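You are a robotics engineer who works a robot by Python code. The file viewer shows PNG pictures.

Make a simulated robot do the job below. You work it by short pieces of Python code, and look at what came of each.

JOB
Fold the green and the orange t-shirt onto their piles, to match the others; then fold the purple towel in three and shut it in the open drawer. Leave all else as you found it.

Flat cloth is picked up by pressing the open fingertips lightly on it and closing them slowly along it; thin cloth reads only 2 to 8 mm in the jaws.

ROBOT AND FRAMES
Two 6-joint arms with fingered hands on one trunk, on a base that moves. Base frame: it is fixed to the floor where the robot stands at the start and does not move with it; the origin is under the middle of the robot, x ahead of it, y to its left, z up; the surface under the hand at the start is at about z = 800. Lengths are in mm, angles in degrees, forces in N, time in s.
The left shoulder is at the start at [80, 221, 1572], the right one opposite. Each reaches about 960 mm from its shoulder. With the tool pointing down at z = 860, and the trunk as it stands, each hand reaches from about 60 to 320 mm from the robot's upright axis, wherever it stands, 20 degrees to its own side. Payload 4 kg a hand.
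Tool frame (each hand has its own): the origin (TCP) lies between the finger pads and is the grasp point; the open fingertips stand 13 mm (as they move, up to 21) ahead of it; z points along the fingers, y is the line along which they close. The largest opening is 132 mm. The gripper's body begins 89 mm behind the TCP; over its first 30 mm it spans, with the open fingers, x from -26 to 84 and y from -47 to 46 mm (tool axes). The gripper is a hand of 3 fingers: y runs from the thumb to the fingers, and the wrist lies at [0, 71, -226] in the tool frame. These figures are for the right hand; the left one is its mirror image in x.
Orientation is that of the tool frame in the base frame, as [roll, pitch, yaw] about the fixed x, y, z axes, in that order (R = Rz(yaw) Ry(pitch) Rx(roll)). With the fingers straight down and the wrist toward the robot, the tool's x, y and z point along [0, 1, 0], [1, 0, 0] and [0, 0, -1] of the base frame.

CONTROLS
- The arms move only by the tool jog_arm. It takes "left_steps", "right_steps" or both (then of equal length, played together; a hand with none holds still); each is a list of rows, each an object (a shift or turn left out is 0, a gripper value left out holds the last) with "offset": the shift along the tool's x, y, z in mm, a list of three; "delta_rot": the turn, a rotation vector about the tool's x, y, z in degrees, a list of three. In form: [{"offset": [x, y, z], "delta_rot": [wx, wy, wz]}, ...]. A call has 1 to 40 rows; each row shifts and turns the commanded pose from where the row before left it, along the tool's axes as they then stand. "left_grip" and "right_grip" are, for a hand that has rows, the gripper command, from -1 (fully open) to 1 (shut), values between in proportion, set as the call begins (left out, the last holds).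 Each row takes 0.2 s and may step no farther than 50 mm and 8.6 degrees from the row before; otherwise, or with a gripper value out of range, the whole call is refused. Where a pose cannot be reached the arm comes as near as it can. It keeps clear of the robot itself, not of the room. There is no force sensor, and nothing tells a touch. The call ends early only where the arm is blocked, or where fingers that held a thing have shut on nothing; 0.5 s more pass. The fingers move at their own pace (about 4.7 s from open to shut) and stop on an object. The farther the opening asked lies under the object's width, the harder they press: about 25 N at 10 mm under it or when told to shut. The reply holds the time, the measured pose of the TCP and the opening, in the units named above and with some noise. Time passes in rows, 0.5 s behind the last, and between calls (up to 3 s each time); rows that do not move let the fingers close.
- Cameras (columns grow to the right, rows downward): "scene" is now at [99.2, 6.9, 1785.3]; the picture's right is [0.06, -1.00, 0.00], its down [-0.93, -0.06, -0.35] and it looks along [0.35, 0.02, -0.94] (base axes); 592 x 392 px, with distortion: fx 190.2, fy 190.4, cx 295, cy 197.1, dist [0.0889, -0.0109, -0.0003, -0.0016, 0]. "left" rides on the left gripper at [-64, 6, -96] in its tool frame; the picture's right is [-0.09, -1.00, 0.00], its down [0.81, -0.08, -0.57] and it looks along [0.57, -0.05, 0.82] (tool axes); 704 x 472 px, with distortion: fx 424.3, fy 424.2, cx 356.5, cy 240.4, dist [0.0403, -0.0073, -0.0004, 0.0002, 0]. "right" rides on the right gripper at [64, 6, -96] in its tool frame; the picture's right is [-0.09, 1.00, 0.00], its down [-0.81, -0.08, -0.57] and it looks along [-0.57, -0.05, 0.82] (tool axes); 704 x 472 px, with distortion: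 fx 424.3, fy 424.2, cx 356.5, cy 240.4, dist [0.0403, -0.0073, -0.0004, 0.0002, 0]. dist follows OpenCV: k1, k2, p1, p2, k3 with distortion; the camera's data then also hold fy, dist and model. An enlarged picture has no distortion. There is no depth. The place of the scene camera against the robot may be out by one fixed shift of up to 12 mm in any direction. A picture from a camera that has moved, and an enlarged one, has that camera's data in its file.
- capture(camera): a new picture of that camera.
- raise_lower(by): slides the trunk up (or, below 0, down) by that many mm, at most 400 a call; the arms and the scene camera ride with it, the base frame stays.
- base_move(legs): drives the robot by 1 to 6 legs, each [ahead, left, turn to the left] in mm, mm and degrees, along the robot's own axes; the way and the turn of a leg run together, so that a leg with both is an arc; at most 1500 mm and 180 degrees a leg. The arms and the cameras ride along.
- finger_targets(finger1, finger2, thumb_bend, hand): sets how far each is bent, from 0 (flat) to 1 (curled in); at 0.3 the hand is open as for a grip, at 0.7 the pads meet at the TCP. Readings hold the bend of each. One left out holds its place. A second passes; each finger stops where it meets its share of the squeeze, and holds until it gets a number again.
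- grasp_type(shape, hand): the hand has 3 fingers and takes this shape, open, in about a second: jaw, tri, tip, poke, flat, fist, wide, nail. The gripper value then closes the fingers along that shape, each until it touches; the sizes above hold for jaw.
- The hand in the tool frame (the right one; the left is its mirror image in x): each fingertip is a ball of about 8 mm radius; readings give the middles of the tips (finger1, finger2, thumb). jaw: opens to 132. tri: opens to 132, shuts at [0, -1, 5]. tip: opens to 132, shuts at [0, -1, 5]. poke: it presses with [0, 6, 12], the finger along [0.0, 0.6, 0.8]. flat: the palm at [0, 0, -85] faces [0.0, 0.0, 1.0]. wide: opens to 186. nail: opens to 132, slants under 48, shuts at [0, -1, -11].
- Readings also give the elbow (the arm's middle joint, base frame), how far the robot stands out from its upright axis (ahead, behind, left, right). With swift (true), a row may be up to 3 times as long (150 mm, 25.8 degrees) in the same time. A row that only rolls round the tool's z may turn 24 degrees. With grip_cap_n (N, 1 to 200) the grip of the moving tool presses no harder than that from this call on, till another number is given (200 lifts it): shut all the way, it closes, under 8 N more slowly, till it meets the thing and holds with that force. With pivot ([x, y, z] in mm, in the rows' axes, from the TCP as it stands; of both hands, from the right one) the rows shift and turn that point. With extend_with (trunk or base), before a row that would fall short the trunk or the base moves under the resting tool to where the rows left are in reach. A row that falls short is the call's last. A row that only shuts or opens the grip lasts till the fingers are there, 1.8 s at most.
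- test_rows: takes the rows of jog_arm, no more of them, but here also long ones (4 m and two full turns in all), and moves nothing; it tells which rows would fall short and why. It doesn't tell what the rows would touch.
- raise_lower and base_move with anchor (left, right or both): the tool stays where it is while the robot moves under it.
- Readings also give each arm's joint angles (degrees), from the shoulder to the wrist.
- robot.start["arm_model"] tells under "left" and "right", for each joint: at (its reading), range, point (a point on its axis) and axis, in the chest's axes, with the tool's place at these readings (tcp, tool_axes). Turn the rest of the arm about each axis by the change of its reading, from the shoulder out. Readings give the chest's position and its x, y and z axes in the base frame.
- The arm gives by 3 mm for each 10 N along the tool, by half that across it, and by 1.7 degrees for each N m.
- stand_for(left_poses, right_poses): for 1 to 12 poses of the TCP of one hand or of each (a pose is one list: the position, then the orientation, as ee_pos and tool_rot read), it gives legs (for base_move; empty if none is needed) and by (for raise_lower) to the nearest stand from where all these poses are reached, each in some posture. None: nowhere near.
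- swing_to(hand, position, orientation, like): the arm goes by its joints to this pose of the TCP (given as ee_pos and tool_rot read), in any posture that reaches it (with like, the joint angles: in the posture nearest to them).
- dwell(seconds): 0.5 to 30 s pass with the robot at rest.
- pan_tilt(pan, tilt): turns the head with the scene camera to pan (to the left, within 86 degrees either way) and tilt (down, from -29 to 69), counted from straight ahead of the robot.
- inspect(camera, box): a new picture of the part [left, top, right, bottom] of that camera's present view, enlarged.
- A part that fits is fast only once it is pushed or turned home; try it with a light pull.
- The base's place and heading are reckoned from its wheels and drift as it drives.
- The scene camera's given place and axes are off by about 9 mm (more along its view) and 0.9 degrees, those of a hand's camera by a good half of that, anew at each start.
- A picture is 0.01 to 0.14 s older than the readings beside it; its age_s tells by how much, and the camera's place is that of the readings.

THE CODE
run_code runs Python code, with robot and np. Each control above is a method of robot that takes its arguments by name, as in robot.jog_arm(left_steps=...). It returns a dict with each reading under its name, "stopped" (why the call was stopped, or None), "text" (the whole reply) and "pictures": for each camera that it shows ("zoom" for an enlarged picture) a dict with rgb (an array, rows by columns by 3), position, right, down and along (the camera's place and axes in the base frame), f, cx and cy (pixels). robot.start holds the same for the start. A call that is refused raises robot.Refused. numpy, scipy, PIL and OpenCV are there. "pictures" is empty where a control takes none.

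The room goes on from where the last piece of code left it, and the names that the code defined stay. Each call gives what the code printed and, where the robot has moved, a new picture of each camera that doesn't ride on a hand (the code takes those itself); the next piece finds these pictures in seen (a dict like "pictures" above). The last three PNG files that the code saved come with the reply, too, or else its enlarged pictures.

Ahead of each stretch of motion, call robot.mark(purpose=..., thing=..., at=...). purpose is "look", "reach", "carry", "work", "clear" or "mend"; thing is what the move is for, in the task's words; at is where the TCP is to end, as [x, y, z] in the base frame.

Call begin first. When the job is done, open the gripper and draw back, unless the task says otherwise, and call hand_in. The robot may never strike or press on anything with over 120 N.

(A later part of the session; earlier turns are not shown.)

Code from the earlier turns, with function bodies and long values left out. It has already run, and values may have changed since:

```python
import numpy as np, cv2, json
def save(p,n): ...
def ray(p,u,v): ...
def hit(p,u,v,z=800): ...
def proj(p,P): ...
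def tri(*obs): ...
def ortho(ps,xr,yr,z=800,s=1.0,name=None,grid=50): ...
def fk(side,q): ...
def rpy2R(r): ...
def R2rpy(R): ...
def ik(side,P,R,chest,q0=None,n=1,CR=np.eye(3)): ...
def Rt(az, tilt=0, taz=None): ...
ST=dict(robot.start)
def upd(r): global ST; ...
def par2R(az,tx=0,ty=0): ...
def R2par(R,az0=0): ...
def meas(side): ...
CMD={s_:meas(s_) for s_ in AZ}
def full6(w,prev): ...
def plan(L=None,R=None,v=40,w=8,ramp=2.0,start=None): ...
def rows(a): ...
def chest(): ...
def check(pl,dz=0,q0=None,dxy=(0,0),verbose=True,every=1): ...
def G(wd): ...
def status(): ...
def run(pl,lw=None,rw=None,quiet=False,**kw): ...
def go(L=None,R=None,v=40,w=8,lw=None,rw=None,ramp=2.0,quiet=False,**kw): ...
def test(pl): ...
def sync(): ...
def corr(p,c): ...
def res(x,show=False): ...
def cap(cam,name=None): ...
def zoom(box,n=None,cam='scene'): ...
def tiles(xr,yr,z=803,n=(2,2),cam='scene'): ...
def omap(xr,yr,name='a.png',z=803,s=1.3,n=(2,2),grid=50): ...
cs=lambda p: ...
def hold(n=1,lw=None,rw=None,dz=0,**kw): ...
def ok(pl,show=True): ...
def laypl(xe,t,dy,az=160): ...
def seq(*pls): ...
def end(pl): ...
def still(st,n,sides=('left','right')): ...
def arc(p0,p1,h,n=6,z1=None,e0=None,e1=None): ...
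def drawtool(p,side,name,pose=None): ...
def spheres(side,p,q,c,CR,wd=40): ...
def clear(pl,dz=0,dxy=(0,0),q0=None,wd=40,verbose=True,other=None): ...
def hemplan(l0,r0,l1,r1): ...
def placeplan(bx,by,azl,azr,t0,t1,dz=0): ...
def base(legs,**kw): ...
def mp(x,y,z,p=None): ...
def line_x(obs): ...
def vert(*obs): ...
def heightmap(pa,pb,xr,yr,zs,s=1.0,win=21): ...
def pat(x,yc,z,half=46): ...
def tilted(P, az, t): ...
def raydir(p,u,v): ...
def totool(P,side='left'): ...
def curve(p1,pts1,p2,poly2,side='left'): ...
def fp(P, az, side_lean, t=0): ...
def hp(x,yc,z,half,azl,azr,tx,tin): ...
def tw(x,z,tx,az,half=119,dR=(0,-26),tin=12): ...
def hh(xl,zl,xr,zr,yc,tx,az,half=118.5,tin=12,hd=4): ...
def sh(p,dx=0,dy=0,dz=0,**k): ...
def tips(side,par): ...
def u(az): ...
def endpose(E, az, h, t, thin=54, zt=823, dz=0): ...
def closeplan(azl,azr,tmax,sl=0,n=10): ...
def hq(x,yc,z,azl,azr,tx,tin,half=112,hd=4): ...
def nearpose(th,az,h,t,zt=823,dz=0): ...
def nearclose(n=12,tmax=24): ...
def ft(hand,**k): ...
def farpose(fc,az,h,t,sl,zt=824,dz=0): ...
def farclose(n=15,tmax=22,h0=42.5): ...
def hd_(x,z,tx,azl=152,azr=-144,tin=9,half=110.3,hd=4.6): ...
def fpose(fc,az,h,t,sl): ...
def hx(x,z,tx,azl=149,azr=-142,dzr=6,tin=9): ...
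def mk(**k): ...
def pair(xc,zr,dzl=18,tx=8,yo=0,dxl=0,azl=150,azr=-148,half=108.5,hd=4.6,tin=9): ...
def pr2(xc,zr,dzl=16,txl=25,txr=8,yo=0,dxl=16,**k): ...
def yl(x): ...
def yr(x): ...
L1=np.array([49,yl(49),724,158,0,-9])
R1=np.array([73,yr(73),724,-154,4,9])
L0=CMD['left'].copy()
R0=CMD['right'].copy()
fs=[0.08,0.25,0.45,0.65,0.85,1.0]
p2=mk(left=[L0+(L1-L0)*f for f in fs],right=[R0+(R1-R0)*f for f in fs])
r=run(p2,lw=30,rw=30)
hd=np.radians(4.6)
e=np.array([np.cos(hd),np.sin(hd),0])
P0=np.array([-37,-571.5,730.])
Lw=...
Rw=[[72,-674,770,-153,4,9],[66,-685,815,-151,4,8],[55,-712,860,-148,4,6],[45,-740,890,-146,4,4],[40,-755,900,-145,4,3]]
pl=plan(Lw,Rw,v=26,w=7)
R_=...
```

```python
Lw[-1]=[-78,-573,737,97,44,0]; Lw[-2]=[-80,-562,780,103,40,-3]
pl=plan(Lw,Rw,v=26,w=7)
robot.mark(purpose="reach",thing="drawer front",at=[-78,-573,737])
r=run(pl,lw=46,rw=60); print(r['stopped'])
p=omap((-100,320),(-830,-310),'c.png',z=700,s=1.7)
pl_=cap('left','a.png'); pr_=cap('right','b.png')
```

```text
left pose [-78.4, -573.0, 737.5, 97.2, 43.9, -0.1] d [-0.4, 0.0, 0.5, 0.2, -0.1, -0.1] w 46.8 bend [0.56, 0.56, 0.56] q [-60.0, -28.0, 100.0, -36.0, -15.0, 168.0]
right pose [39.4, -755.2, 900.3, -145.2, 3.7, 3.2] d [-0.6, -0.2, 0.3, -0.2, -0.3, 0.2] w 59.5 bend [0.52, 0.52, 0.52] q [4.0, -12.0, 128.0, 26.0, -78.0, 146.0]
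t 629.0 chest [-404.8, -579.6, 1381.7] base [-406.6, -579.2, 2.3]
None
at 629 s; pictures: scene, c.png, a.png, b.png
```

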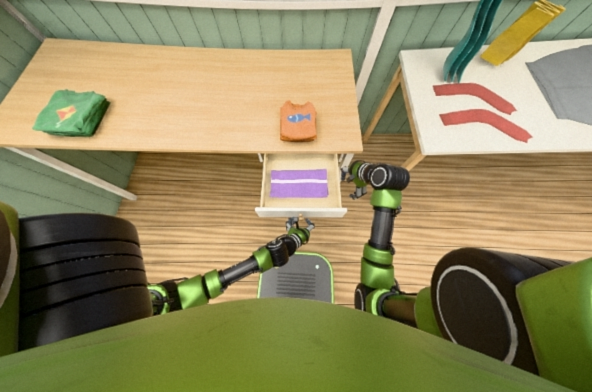

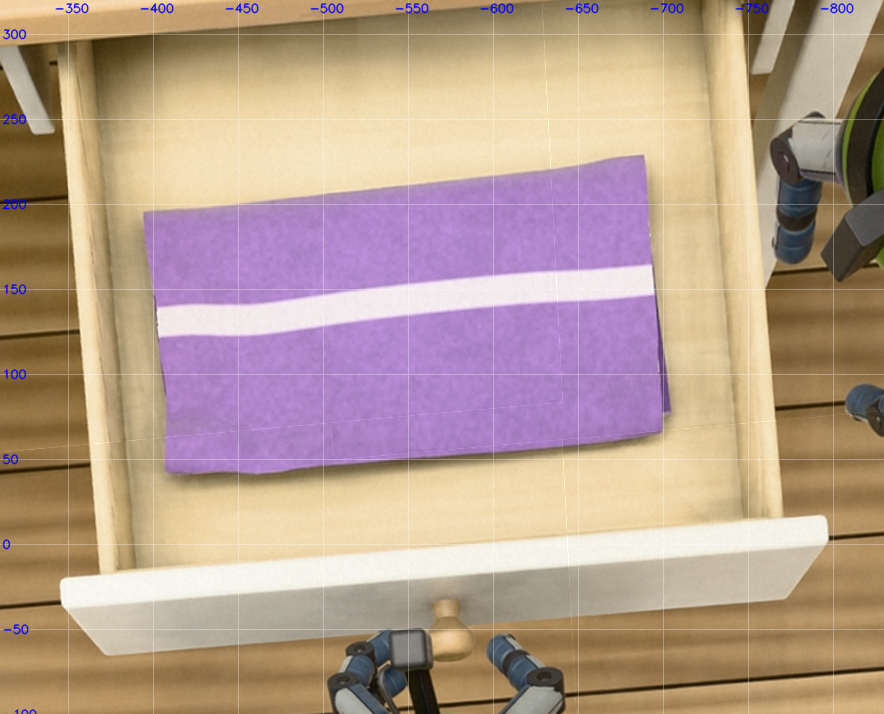

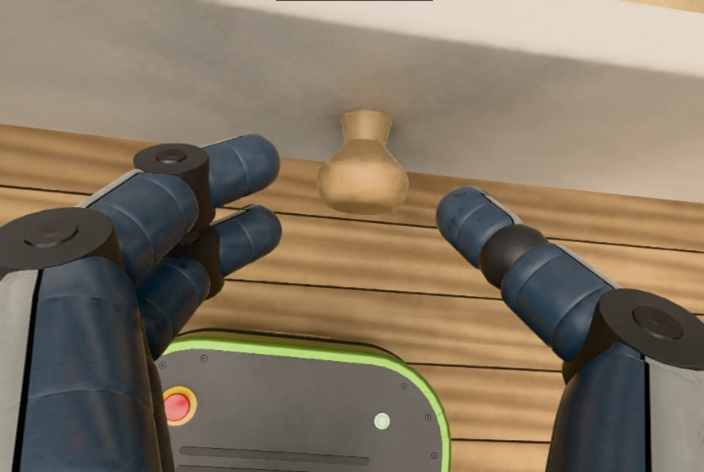

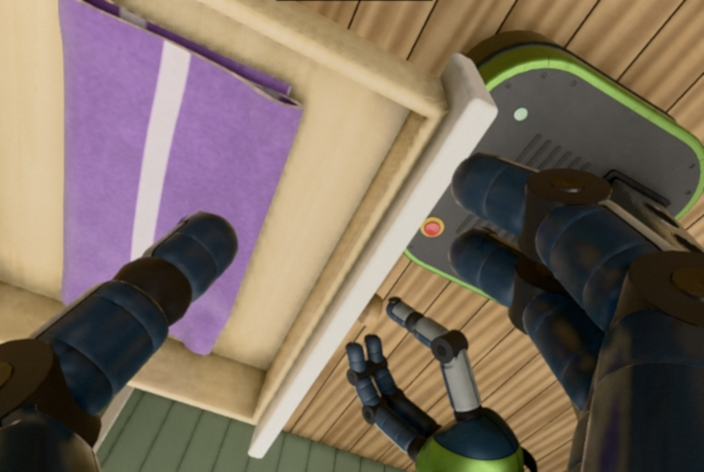

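```python
z1=zoom([40,0,320,140],'a.png','right')
z2=zoom([40,220,280,380],'b.png','right')
for a,b in (((229,-688,700),(60,-2)),((65,-699,700),(301,106)),((43,-407,700),(208,353)),((195,-395,700),(64,303)),((156,-694,700),(177,44))):
    print(tri(mp(*a),(pr_,*b)))
print('knob',tri(mp(-57,-574,700),(pl_,363,175)))
print('panel corners',tri(mp(16,-795,700),(pr_,462,55)),tri(mp(-21,-346,700),(pr_,250,455)))
```

```text
(array([ 223.3, -686.9,  708.6]), [0.5, 0.5])
(array([  68.7, -699.5,  692.9]), [0.8, 0.8])
(array([  41.2, -407.9,  705.7]), [0.4, 0.4])
(array([ 190.6, -396.3,  705.5]), [1.2, 1.2])
(array([ 157.4, -694.4,  697.1]), [0.1, 0.1])
knob (array([ -64.1, -573.7,  729.6]), [0.9, 0.9])
panel corners (array([   3.1, -787.6,  734.8]), [1.3, 1.3]) (array([ -43.6, -364.2,  770. ]), [0.9, 0.9])
at 629 s; pictures: a.png, b.png
```

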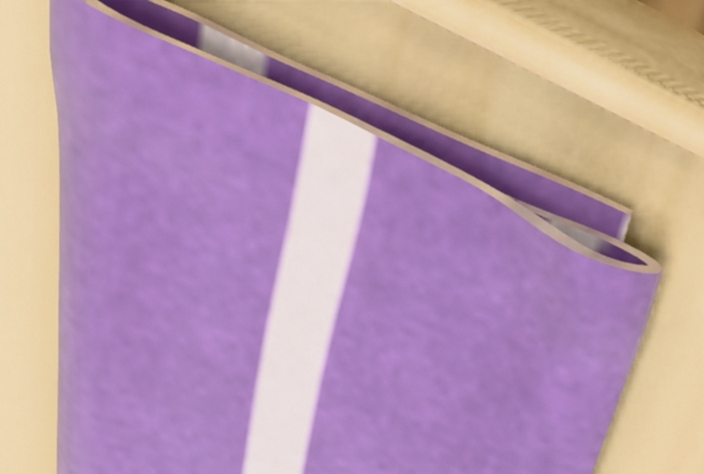

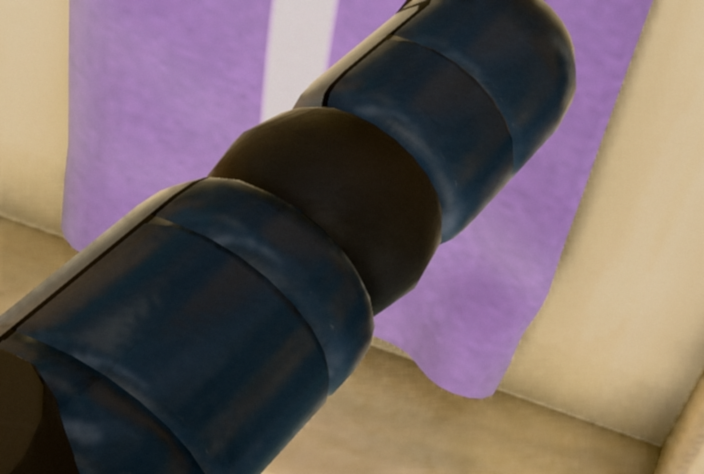

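```python
sync()
def dp(x,z=735,az=96,tx=44,ty=-2): return [x,-573.5+(x+78)*np.tan(hd),z,az,tx,ty]
p1=plan([dp(-52)],None,v=7,w=4)
p2=plan([dp(200,ty=-3)],None,v=17,w=4,ramp=3,start={'left':np.array(dp(-52))})
A=np.array([dp(x) for x in (-74,-68,-62,-56,-49,-40,-28,-13,4,21,38,55,72,89,106,123,140,156,170,182,191,197,200)])
pl=mk(left=A)
ok(pl); clear(pl,verbose=True,wd=46)
robot.mark(purpose="work",thing="drawer: push it shut",at=[float(v) for v in dp(222)[:3]])
r=run(pl); print(r['stopped'])
p=omap((80,380),(-830,-310),'c.png',z=765,s=1.7)
pl_=cap('left','a.png'); pr_=cap('right','b.png')
```

```text
clearance 143 at row 16 of 23 parts [5, 12] ikerr 0.0 at 11
left pose [199.4, -551.4, 734.0, 96.3, 43.9, -2.0] d [-0.6, -0.3, -1.0, 0.3, -0.1, 0.0] w 46.2 bend [0.56, 0.56, 0.56] q [-20.0, 5.0, 71.0, 58.0, -32.0, 58.0]
right pose [39.4, -755.5, 900.1, -145.2, 3.7, 3.2] d [0.0, -0.3, -0.2, 0.0, 0.0, 0.0] w 59.5 bend [0.52, 0.52, 0.52] q [4.0, -12.0, 128.0, 26.0, -78.0, 146.0]
t 634.1 chest [-404.4, -580.1, 1381.7] base [-406.6, -579.2, 2.3]
None
at 634 s; pictures: scene, c.png, a.png, b.png
```

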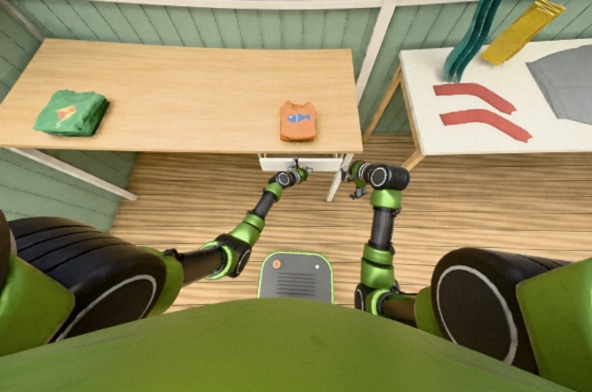

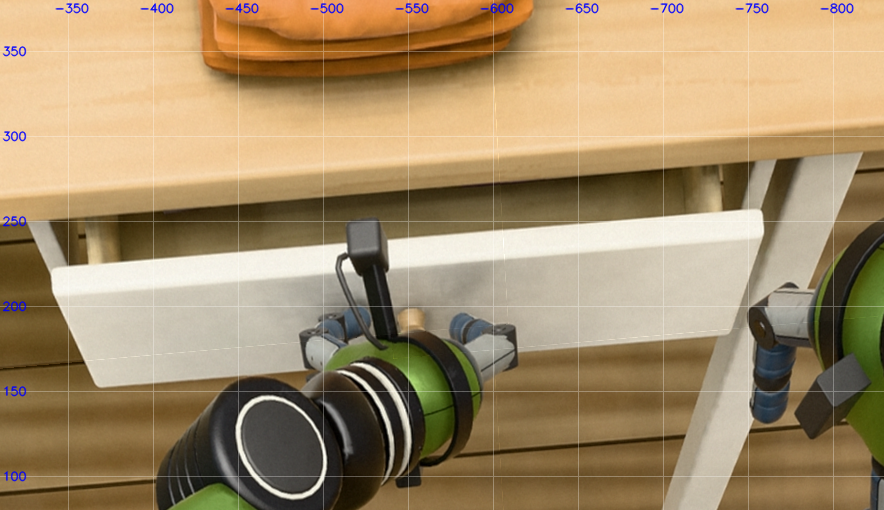

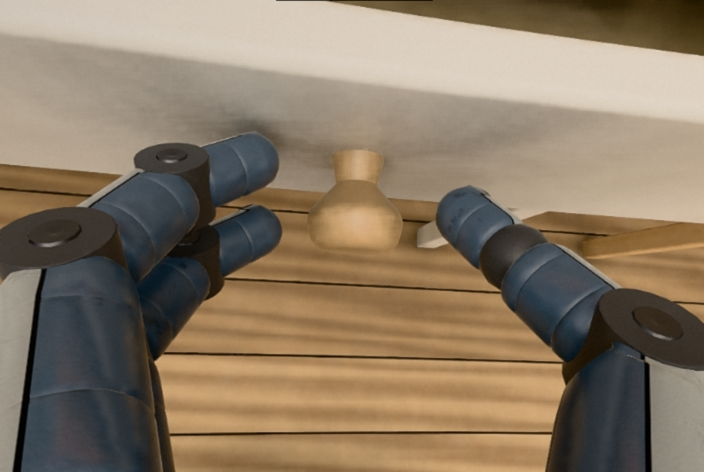

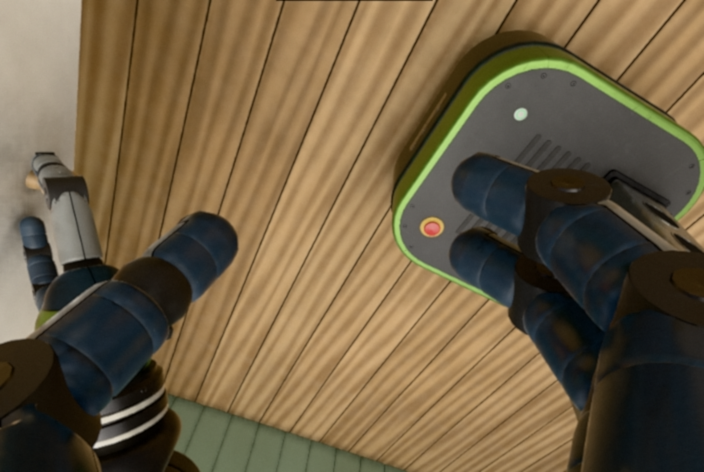

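```python
pl=mk(left=[dp(x) for x in (204,209,214,219,223,226,228)])
r=run(pl); print(r['stopped'])
p=omap((150,380),(-830,-310),'c.png',z=765,s=1.7)
pl_=cap('left','a.png')
```

```text
left pose [227.3, -548.9, 733.0, 96.2, 43.8, -2.1] d [-0.7, -0.0, -2.0, 0.2, -0.2, -0.1] w 47.0 bend [0.56, 0.56, 0.56] q [-18.0, 9.0, 65.0, 61.0, -33.0, 55.0]
right pose [39.7, -755.5, 900.1, -145.2, 3.7, 3.2] d [0.3, -0.3, -0.2, 0.0, 0.0, 0.0] w 59.5 bend [0.52, 0.52, 0.52] q [4.0, -12.0, 128.0, 26.0, -78.0, 146.0]
t 635.9 chest [-403.8, -580.0, 1381.7] base [-406.6, -579.2, 2.3]
None
at 636 s; pictures: scene, c.png, a.png
```

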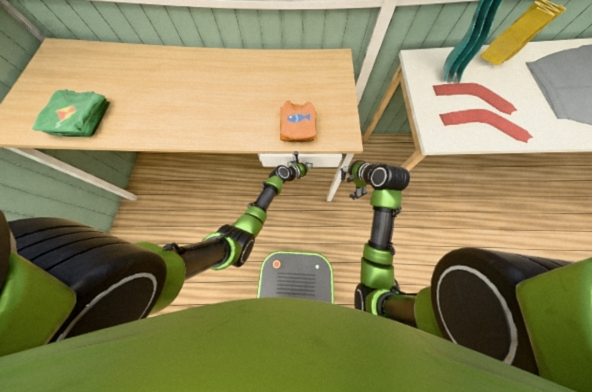

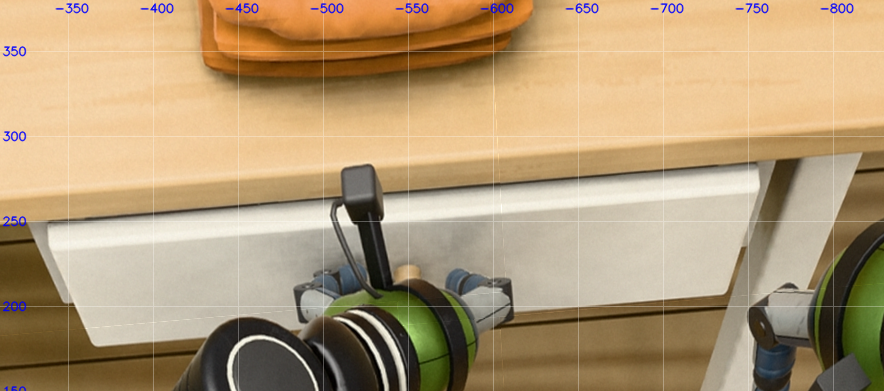

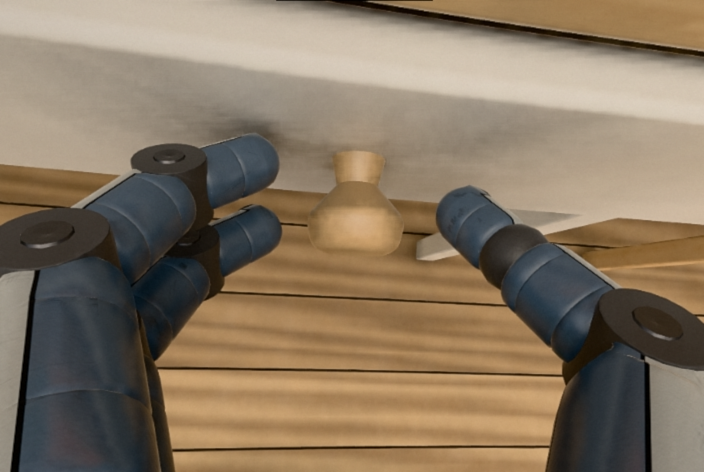

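```python
pl=mk(left=[dp(x) for x in (230,232)])
r=run(pl); print(r['stopped']); print(ST['left_fingertips'])
p=omap((150,380),(-830,-310),'c.png',z=765,s=1.7)
pl_=cap('left','a.png')
```

```text
left pose [231.3, -548.5, 733.4, 96.3, 43.9, -2.0] d [-0.7, 0.1, -1.6, 0.3, -0.1, 0.0] w 46.5 bend [0.56, 0.56, 0.56] q [-18.0, 10.0, 64.0, 61.0, -33.0, 54.0]
right pose [39.6, -755.5, 900.0, -145.2, 3.7, 3.2] d [0.2, -0.3, -0.3, 0.0, 0.0, 0.0] w 59.5 bend [0.52, 0.52, 0.52] q [4.0, -12.0, 128.0, 26.0, -78.0, 146.0]
t 636.7 chest [-403.9, -580.1, 1381.7] base [-406.6, -579.2, 2.3]
None
[[-11.1, 30.9, 5.1], [12.1, 31.4, 4.2], [-0.5, -31.5, 3.8]]
at 637 s; pictures: scene, c.png, a.png
```

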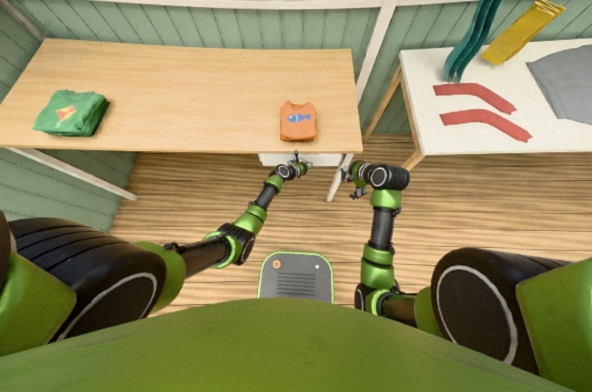

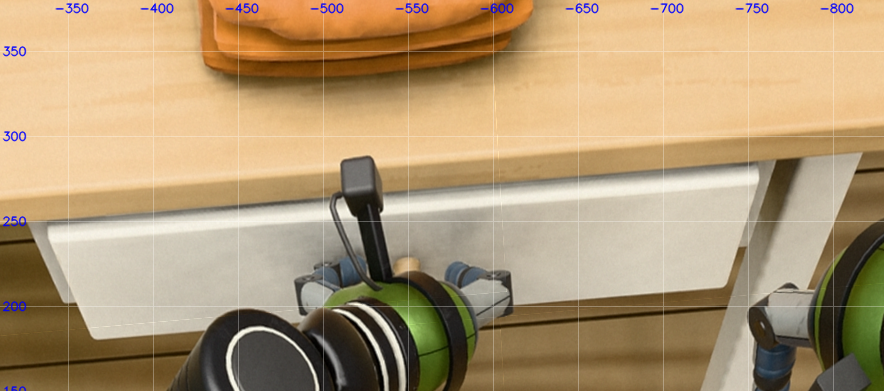

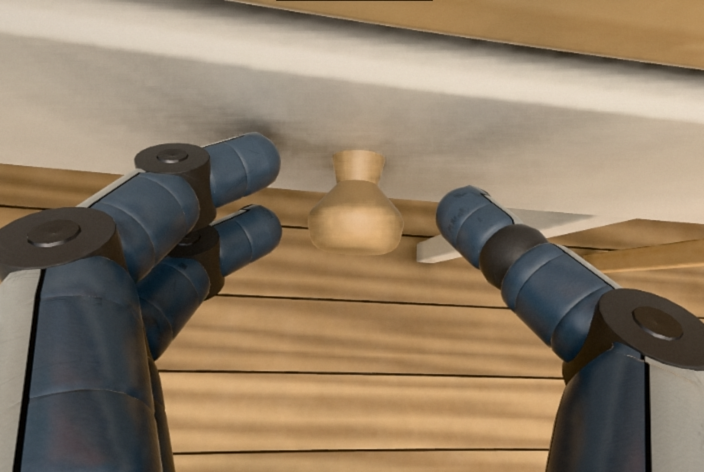

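```python
pl=mk(left=[dp(x) for x in (235,239,243,246,248)])
r=run(pl); print(r['stopped']); print(ST['left_fingertips'])
p=omap((150,380),(-830,-310),'c.png',z=765,s=1.7)
pl_=cap('left','a.png')
```

```text
left pose [241.0, -546.7, 732.4, 96.7, 43.6, -1.7] d [-7.0, 0.6, -2.6, 0.7, -0.4, 0.3] w 46.8 bend [0.57, 0.56, 0.56] q [-18.0, 12.0, 62.0, 62.0, -33.0, 53.0]
right pose [38.4, -755.3, 900.6, -145.2, 3.9, 3.2] d [-1.0, -0.1, 0.3, 0.0, 0.1, -0.0] w 59.5 bend [0.52, 0.52, 0.52] q [4.0, -12.0, 128.0, 26.0, -78.0, 146.0]
t 638.0 chest [-406.5, -579.9, 1381.8] base [-406.8, -579.2, 2.3]
None
[[-12.2, 29.7, 5.1], [12.1, 31.4, 4.2], [-0.5, -31.5, 3.8]]
at 638 s; pictures: scene, c.png, a.png
```

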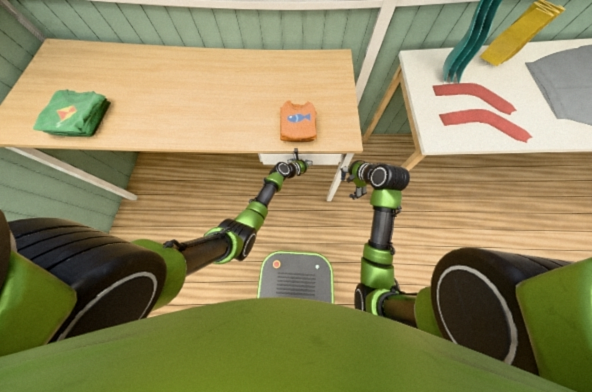

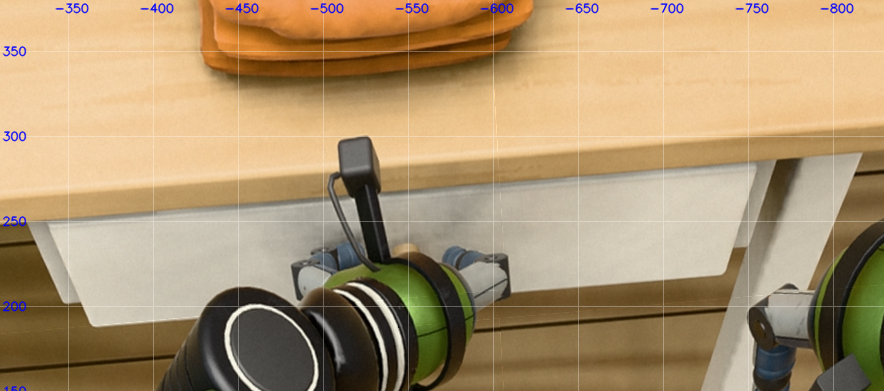

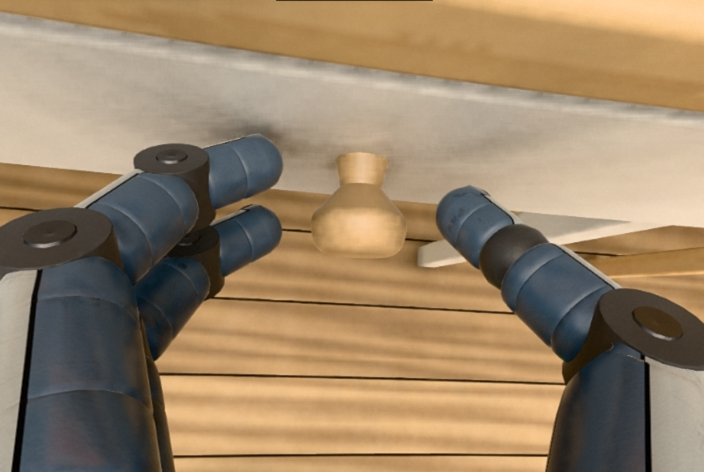

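```python
Lw=[dp(215),[175,-552,748,97,42,-2],[125,-520,800,103,33,-3],[85,-450,870,112,20,-4]]
Rw=[sh(CMD['right'],0,0,0)]*4
pl=plan(Lw,None,v=22,w=6)
ok(pl); clear(pl,verbose=True,wd=132)
pl['right']=np.tile(CMD['right'],(len(pl['left']),1))
robot.mark(purpose="clear",thing="drawer: shut, hands clear",at=[85,-450,870])
r=run(pl,lw=132,rw=132); print(r['stopped'])
p=omap((100,620),(-830,-310),'c.png',z=830,s=1.6)
p=omap((100,620),(280,800),'b.png',z=830,s=1.6)
z1=zoom([235,85,375,190],'a.png','scene')
```

```text
clearance 93 at row 7 of 14 parts [18, 12] ikerr 0.0 at 6
left pose [86.3, -449.9, 869.0, 111.9, 19.9, -3.9] d [1.3, 0.1, -1.0, -0.1, -0.1, 0.1] w 132.0 bend [0.3, 0.3, 0.25] q [-5.0, -9.0, 116.0, 41.0, -72.0, 107.0]
right pose [39.8, -755.3, 900.1, -145.2, 3.7, 3.2] d [0.4, -0.1, -0.2, 0.0, 0.0, 0.0] w 131.0 bend [0.3, 0.3, 0.3] q [4.0, -12.0, 128.0, 26.0, -78.0, 146.0]
t 641.2 chest [-404.0, -579.8, 1381.7] base [-406.5, -579.2, 2.3]
None
at 641 s; pictures: scene, c.png, b.png, a.png
```

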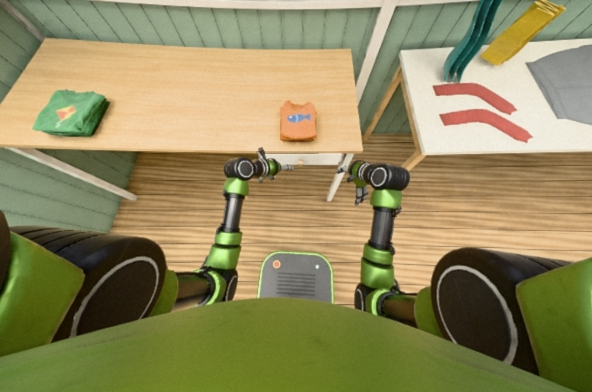

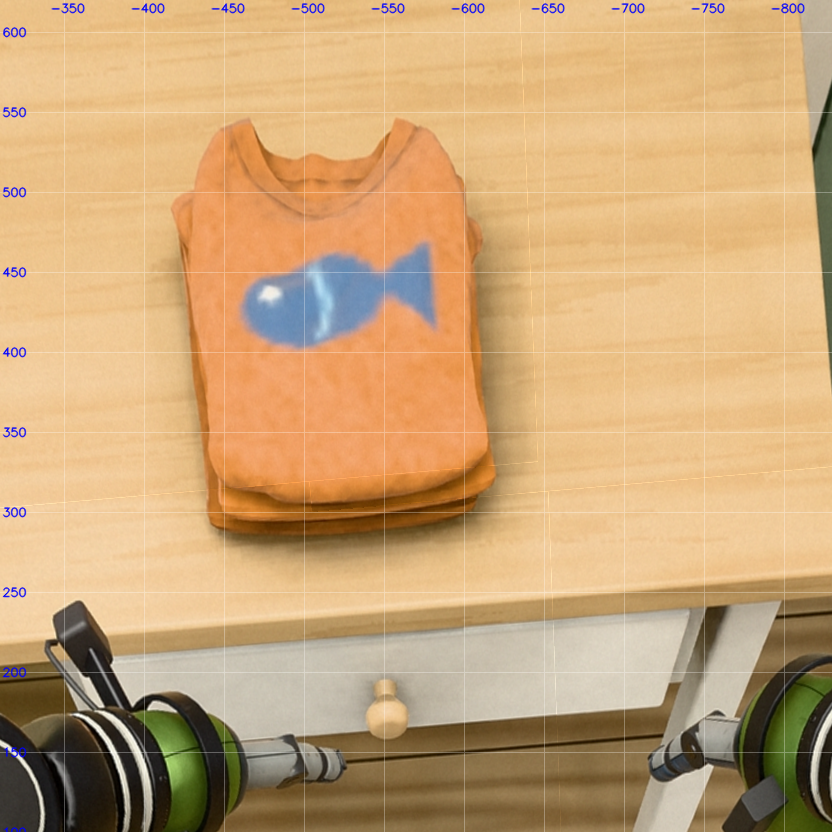

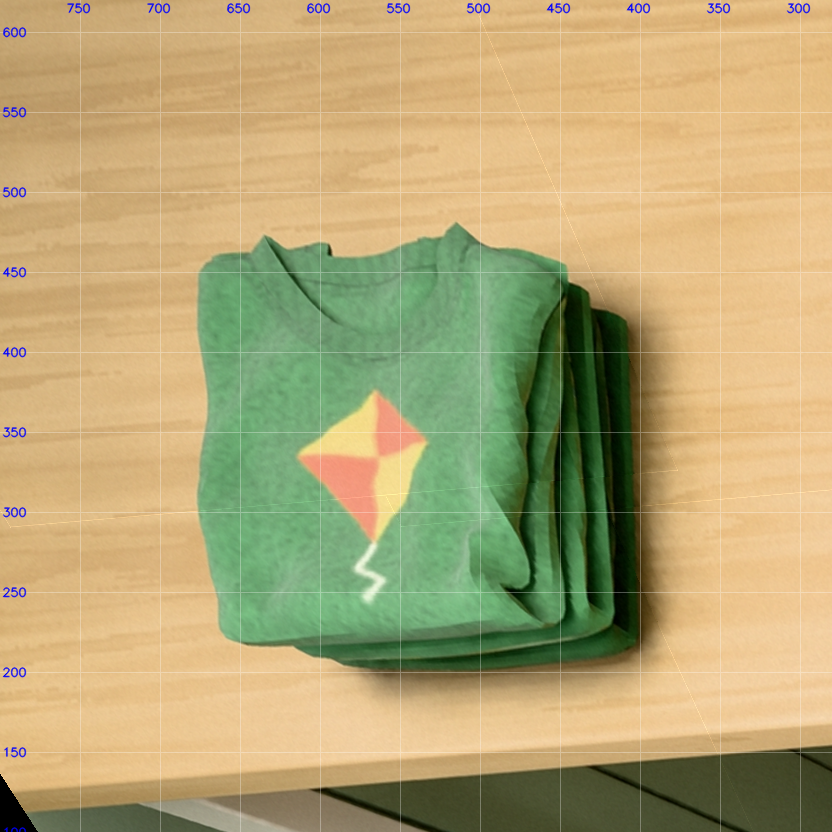

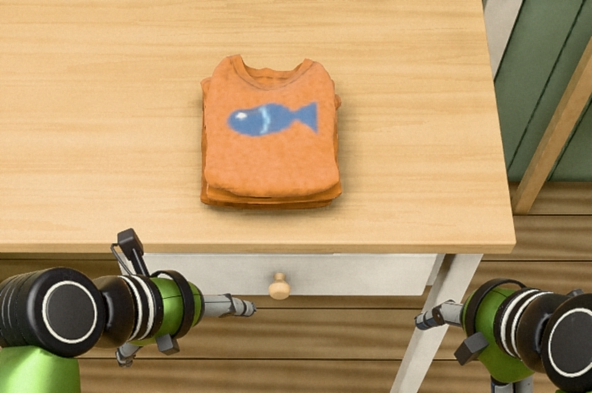

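```python
p=omap((150,380),(-830,-310),'c.png',z=765,s=1.7)
z1=zoom([0,0,592,260],'a.png','scene')
```

```text
at 641 s; pictures: c.png, a.png
```

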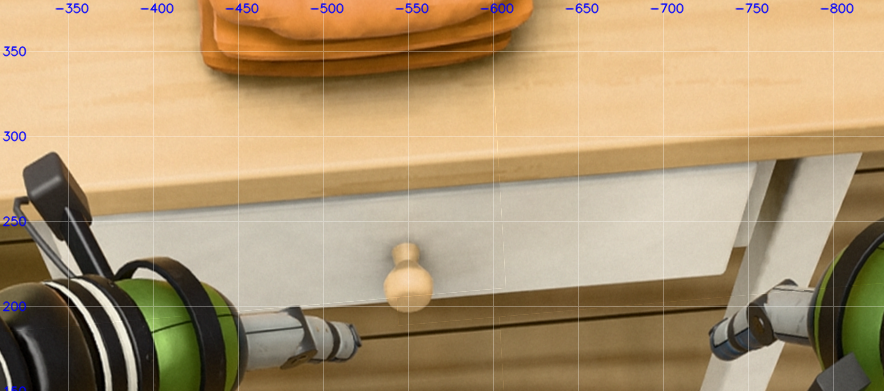

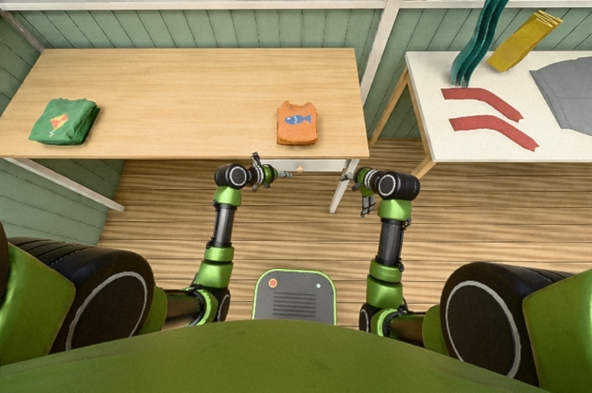

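Request:
hand_in()

```text
Handed in.
```

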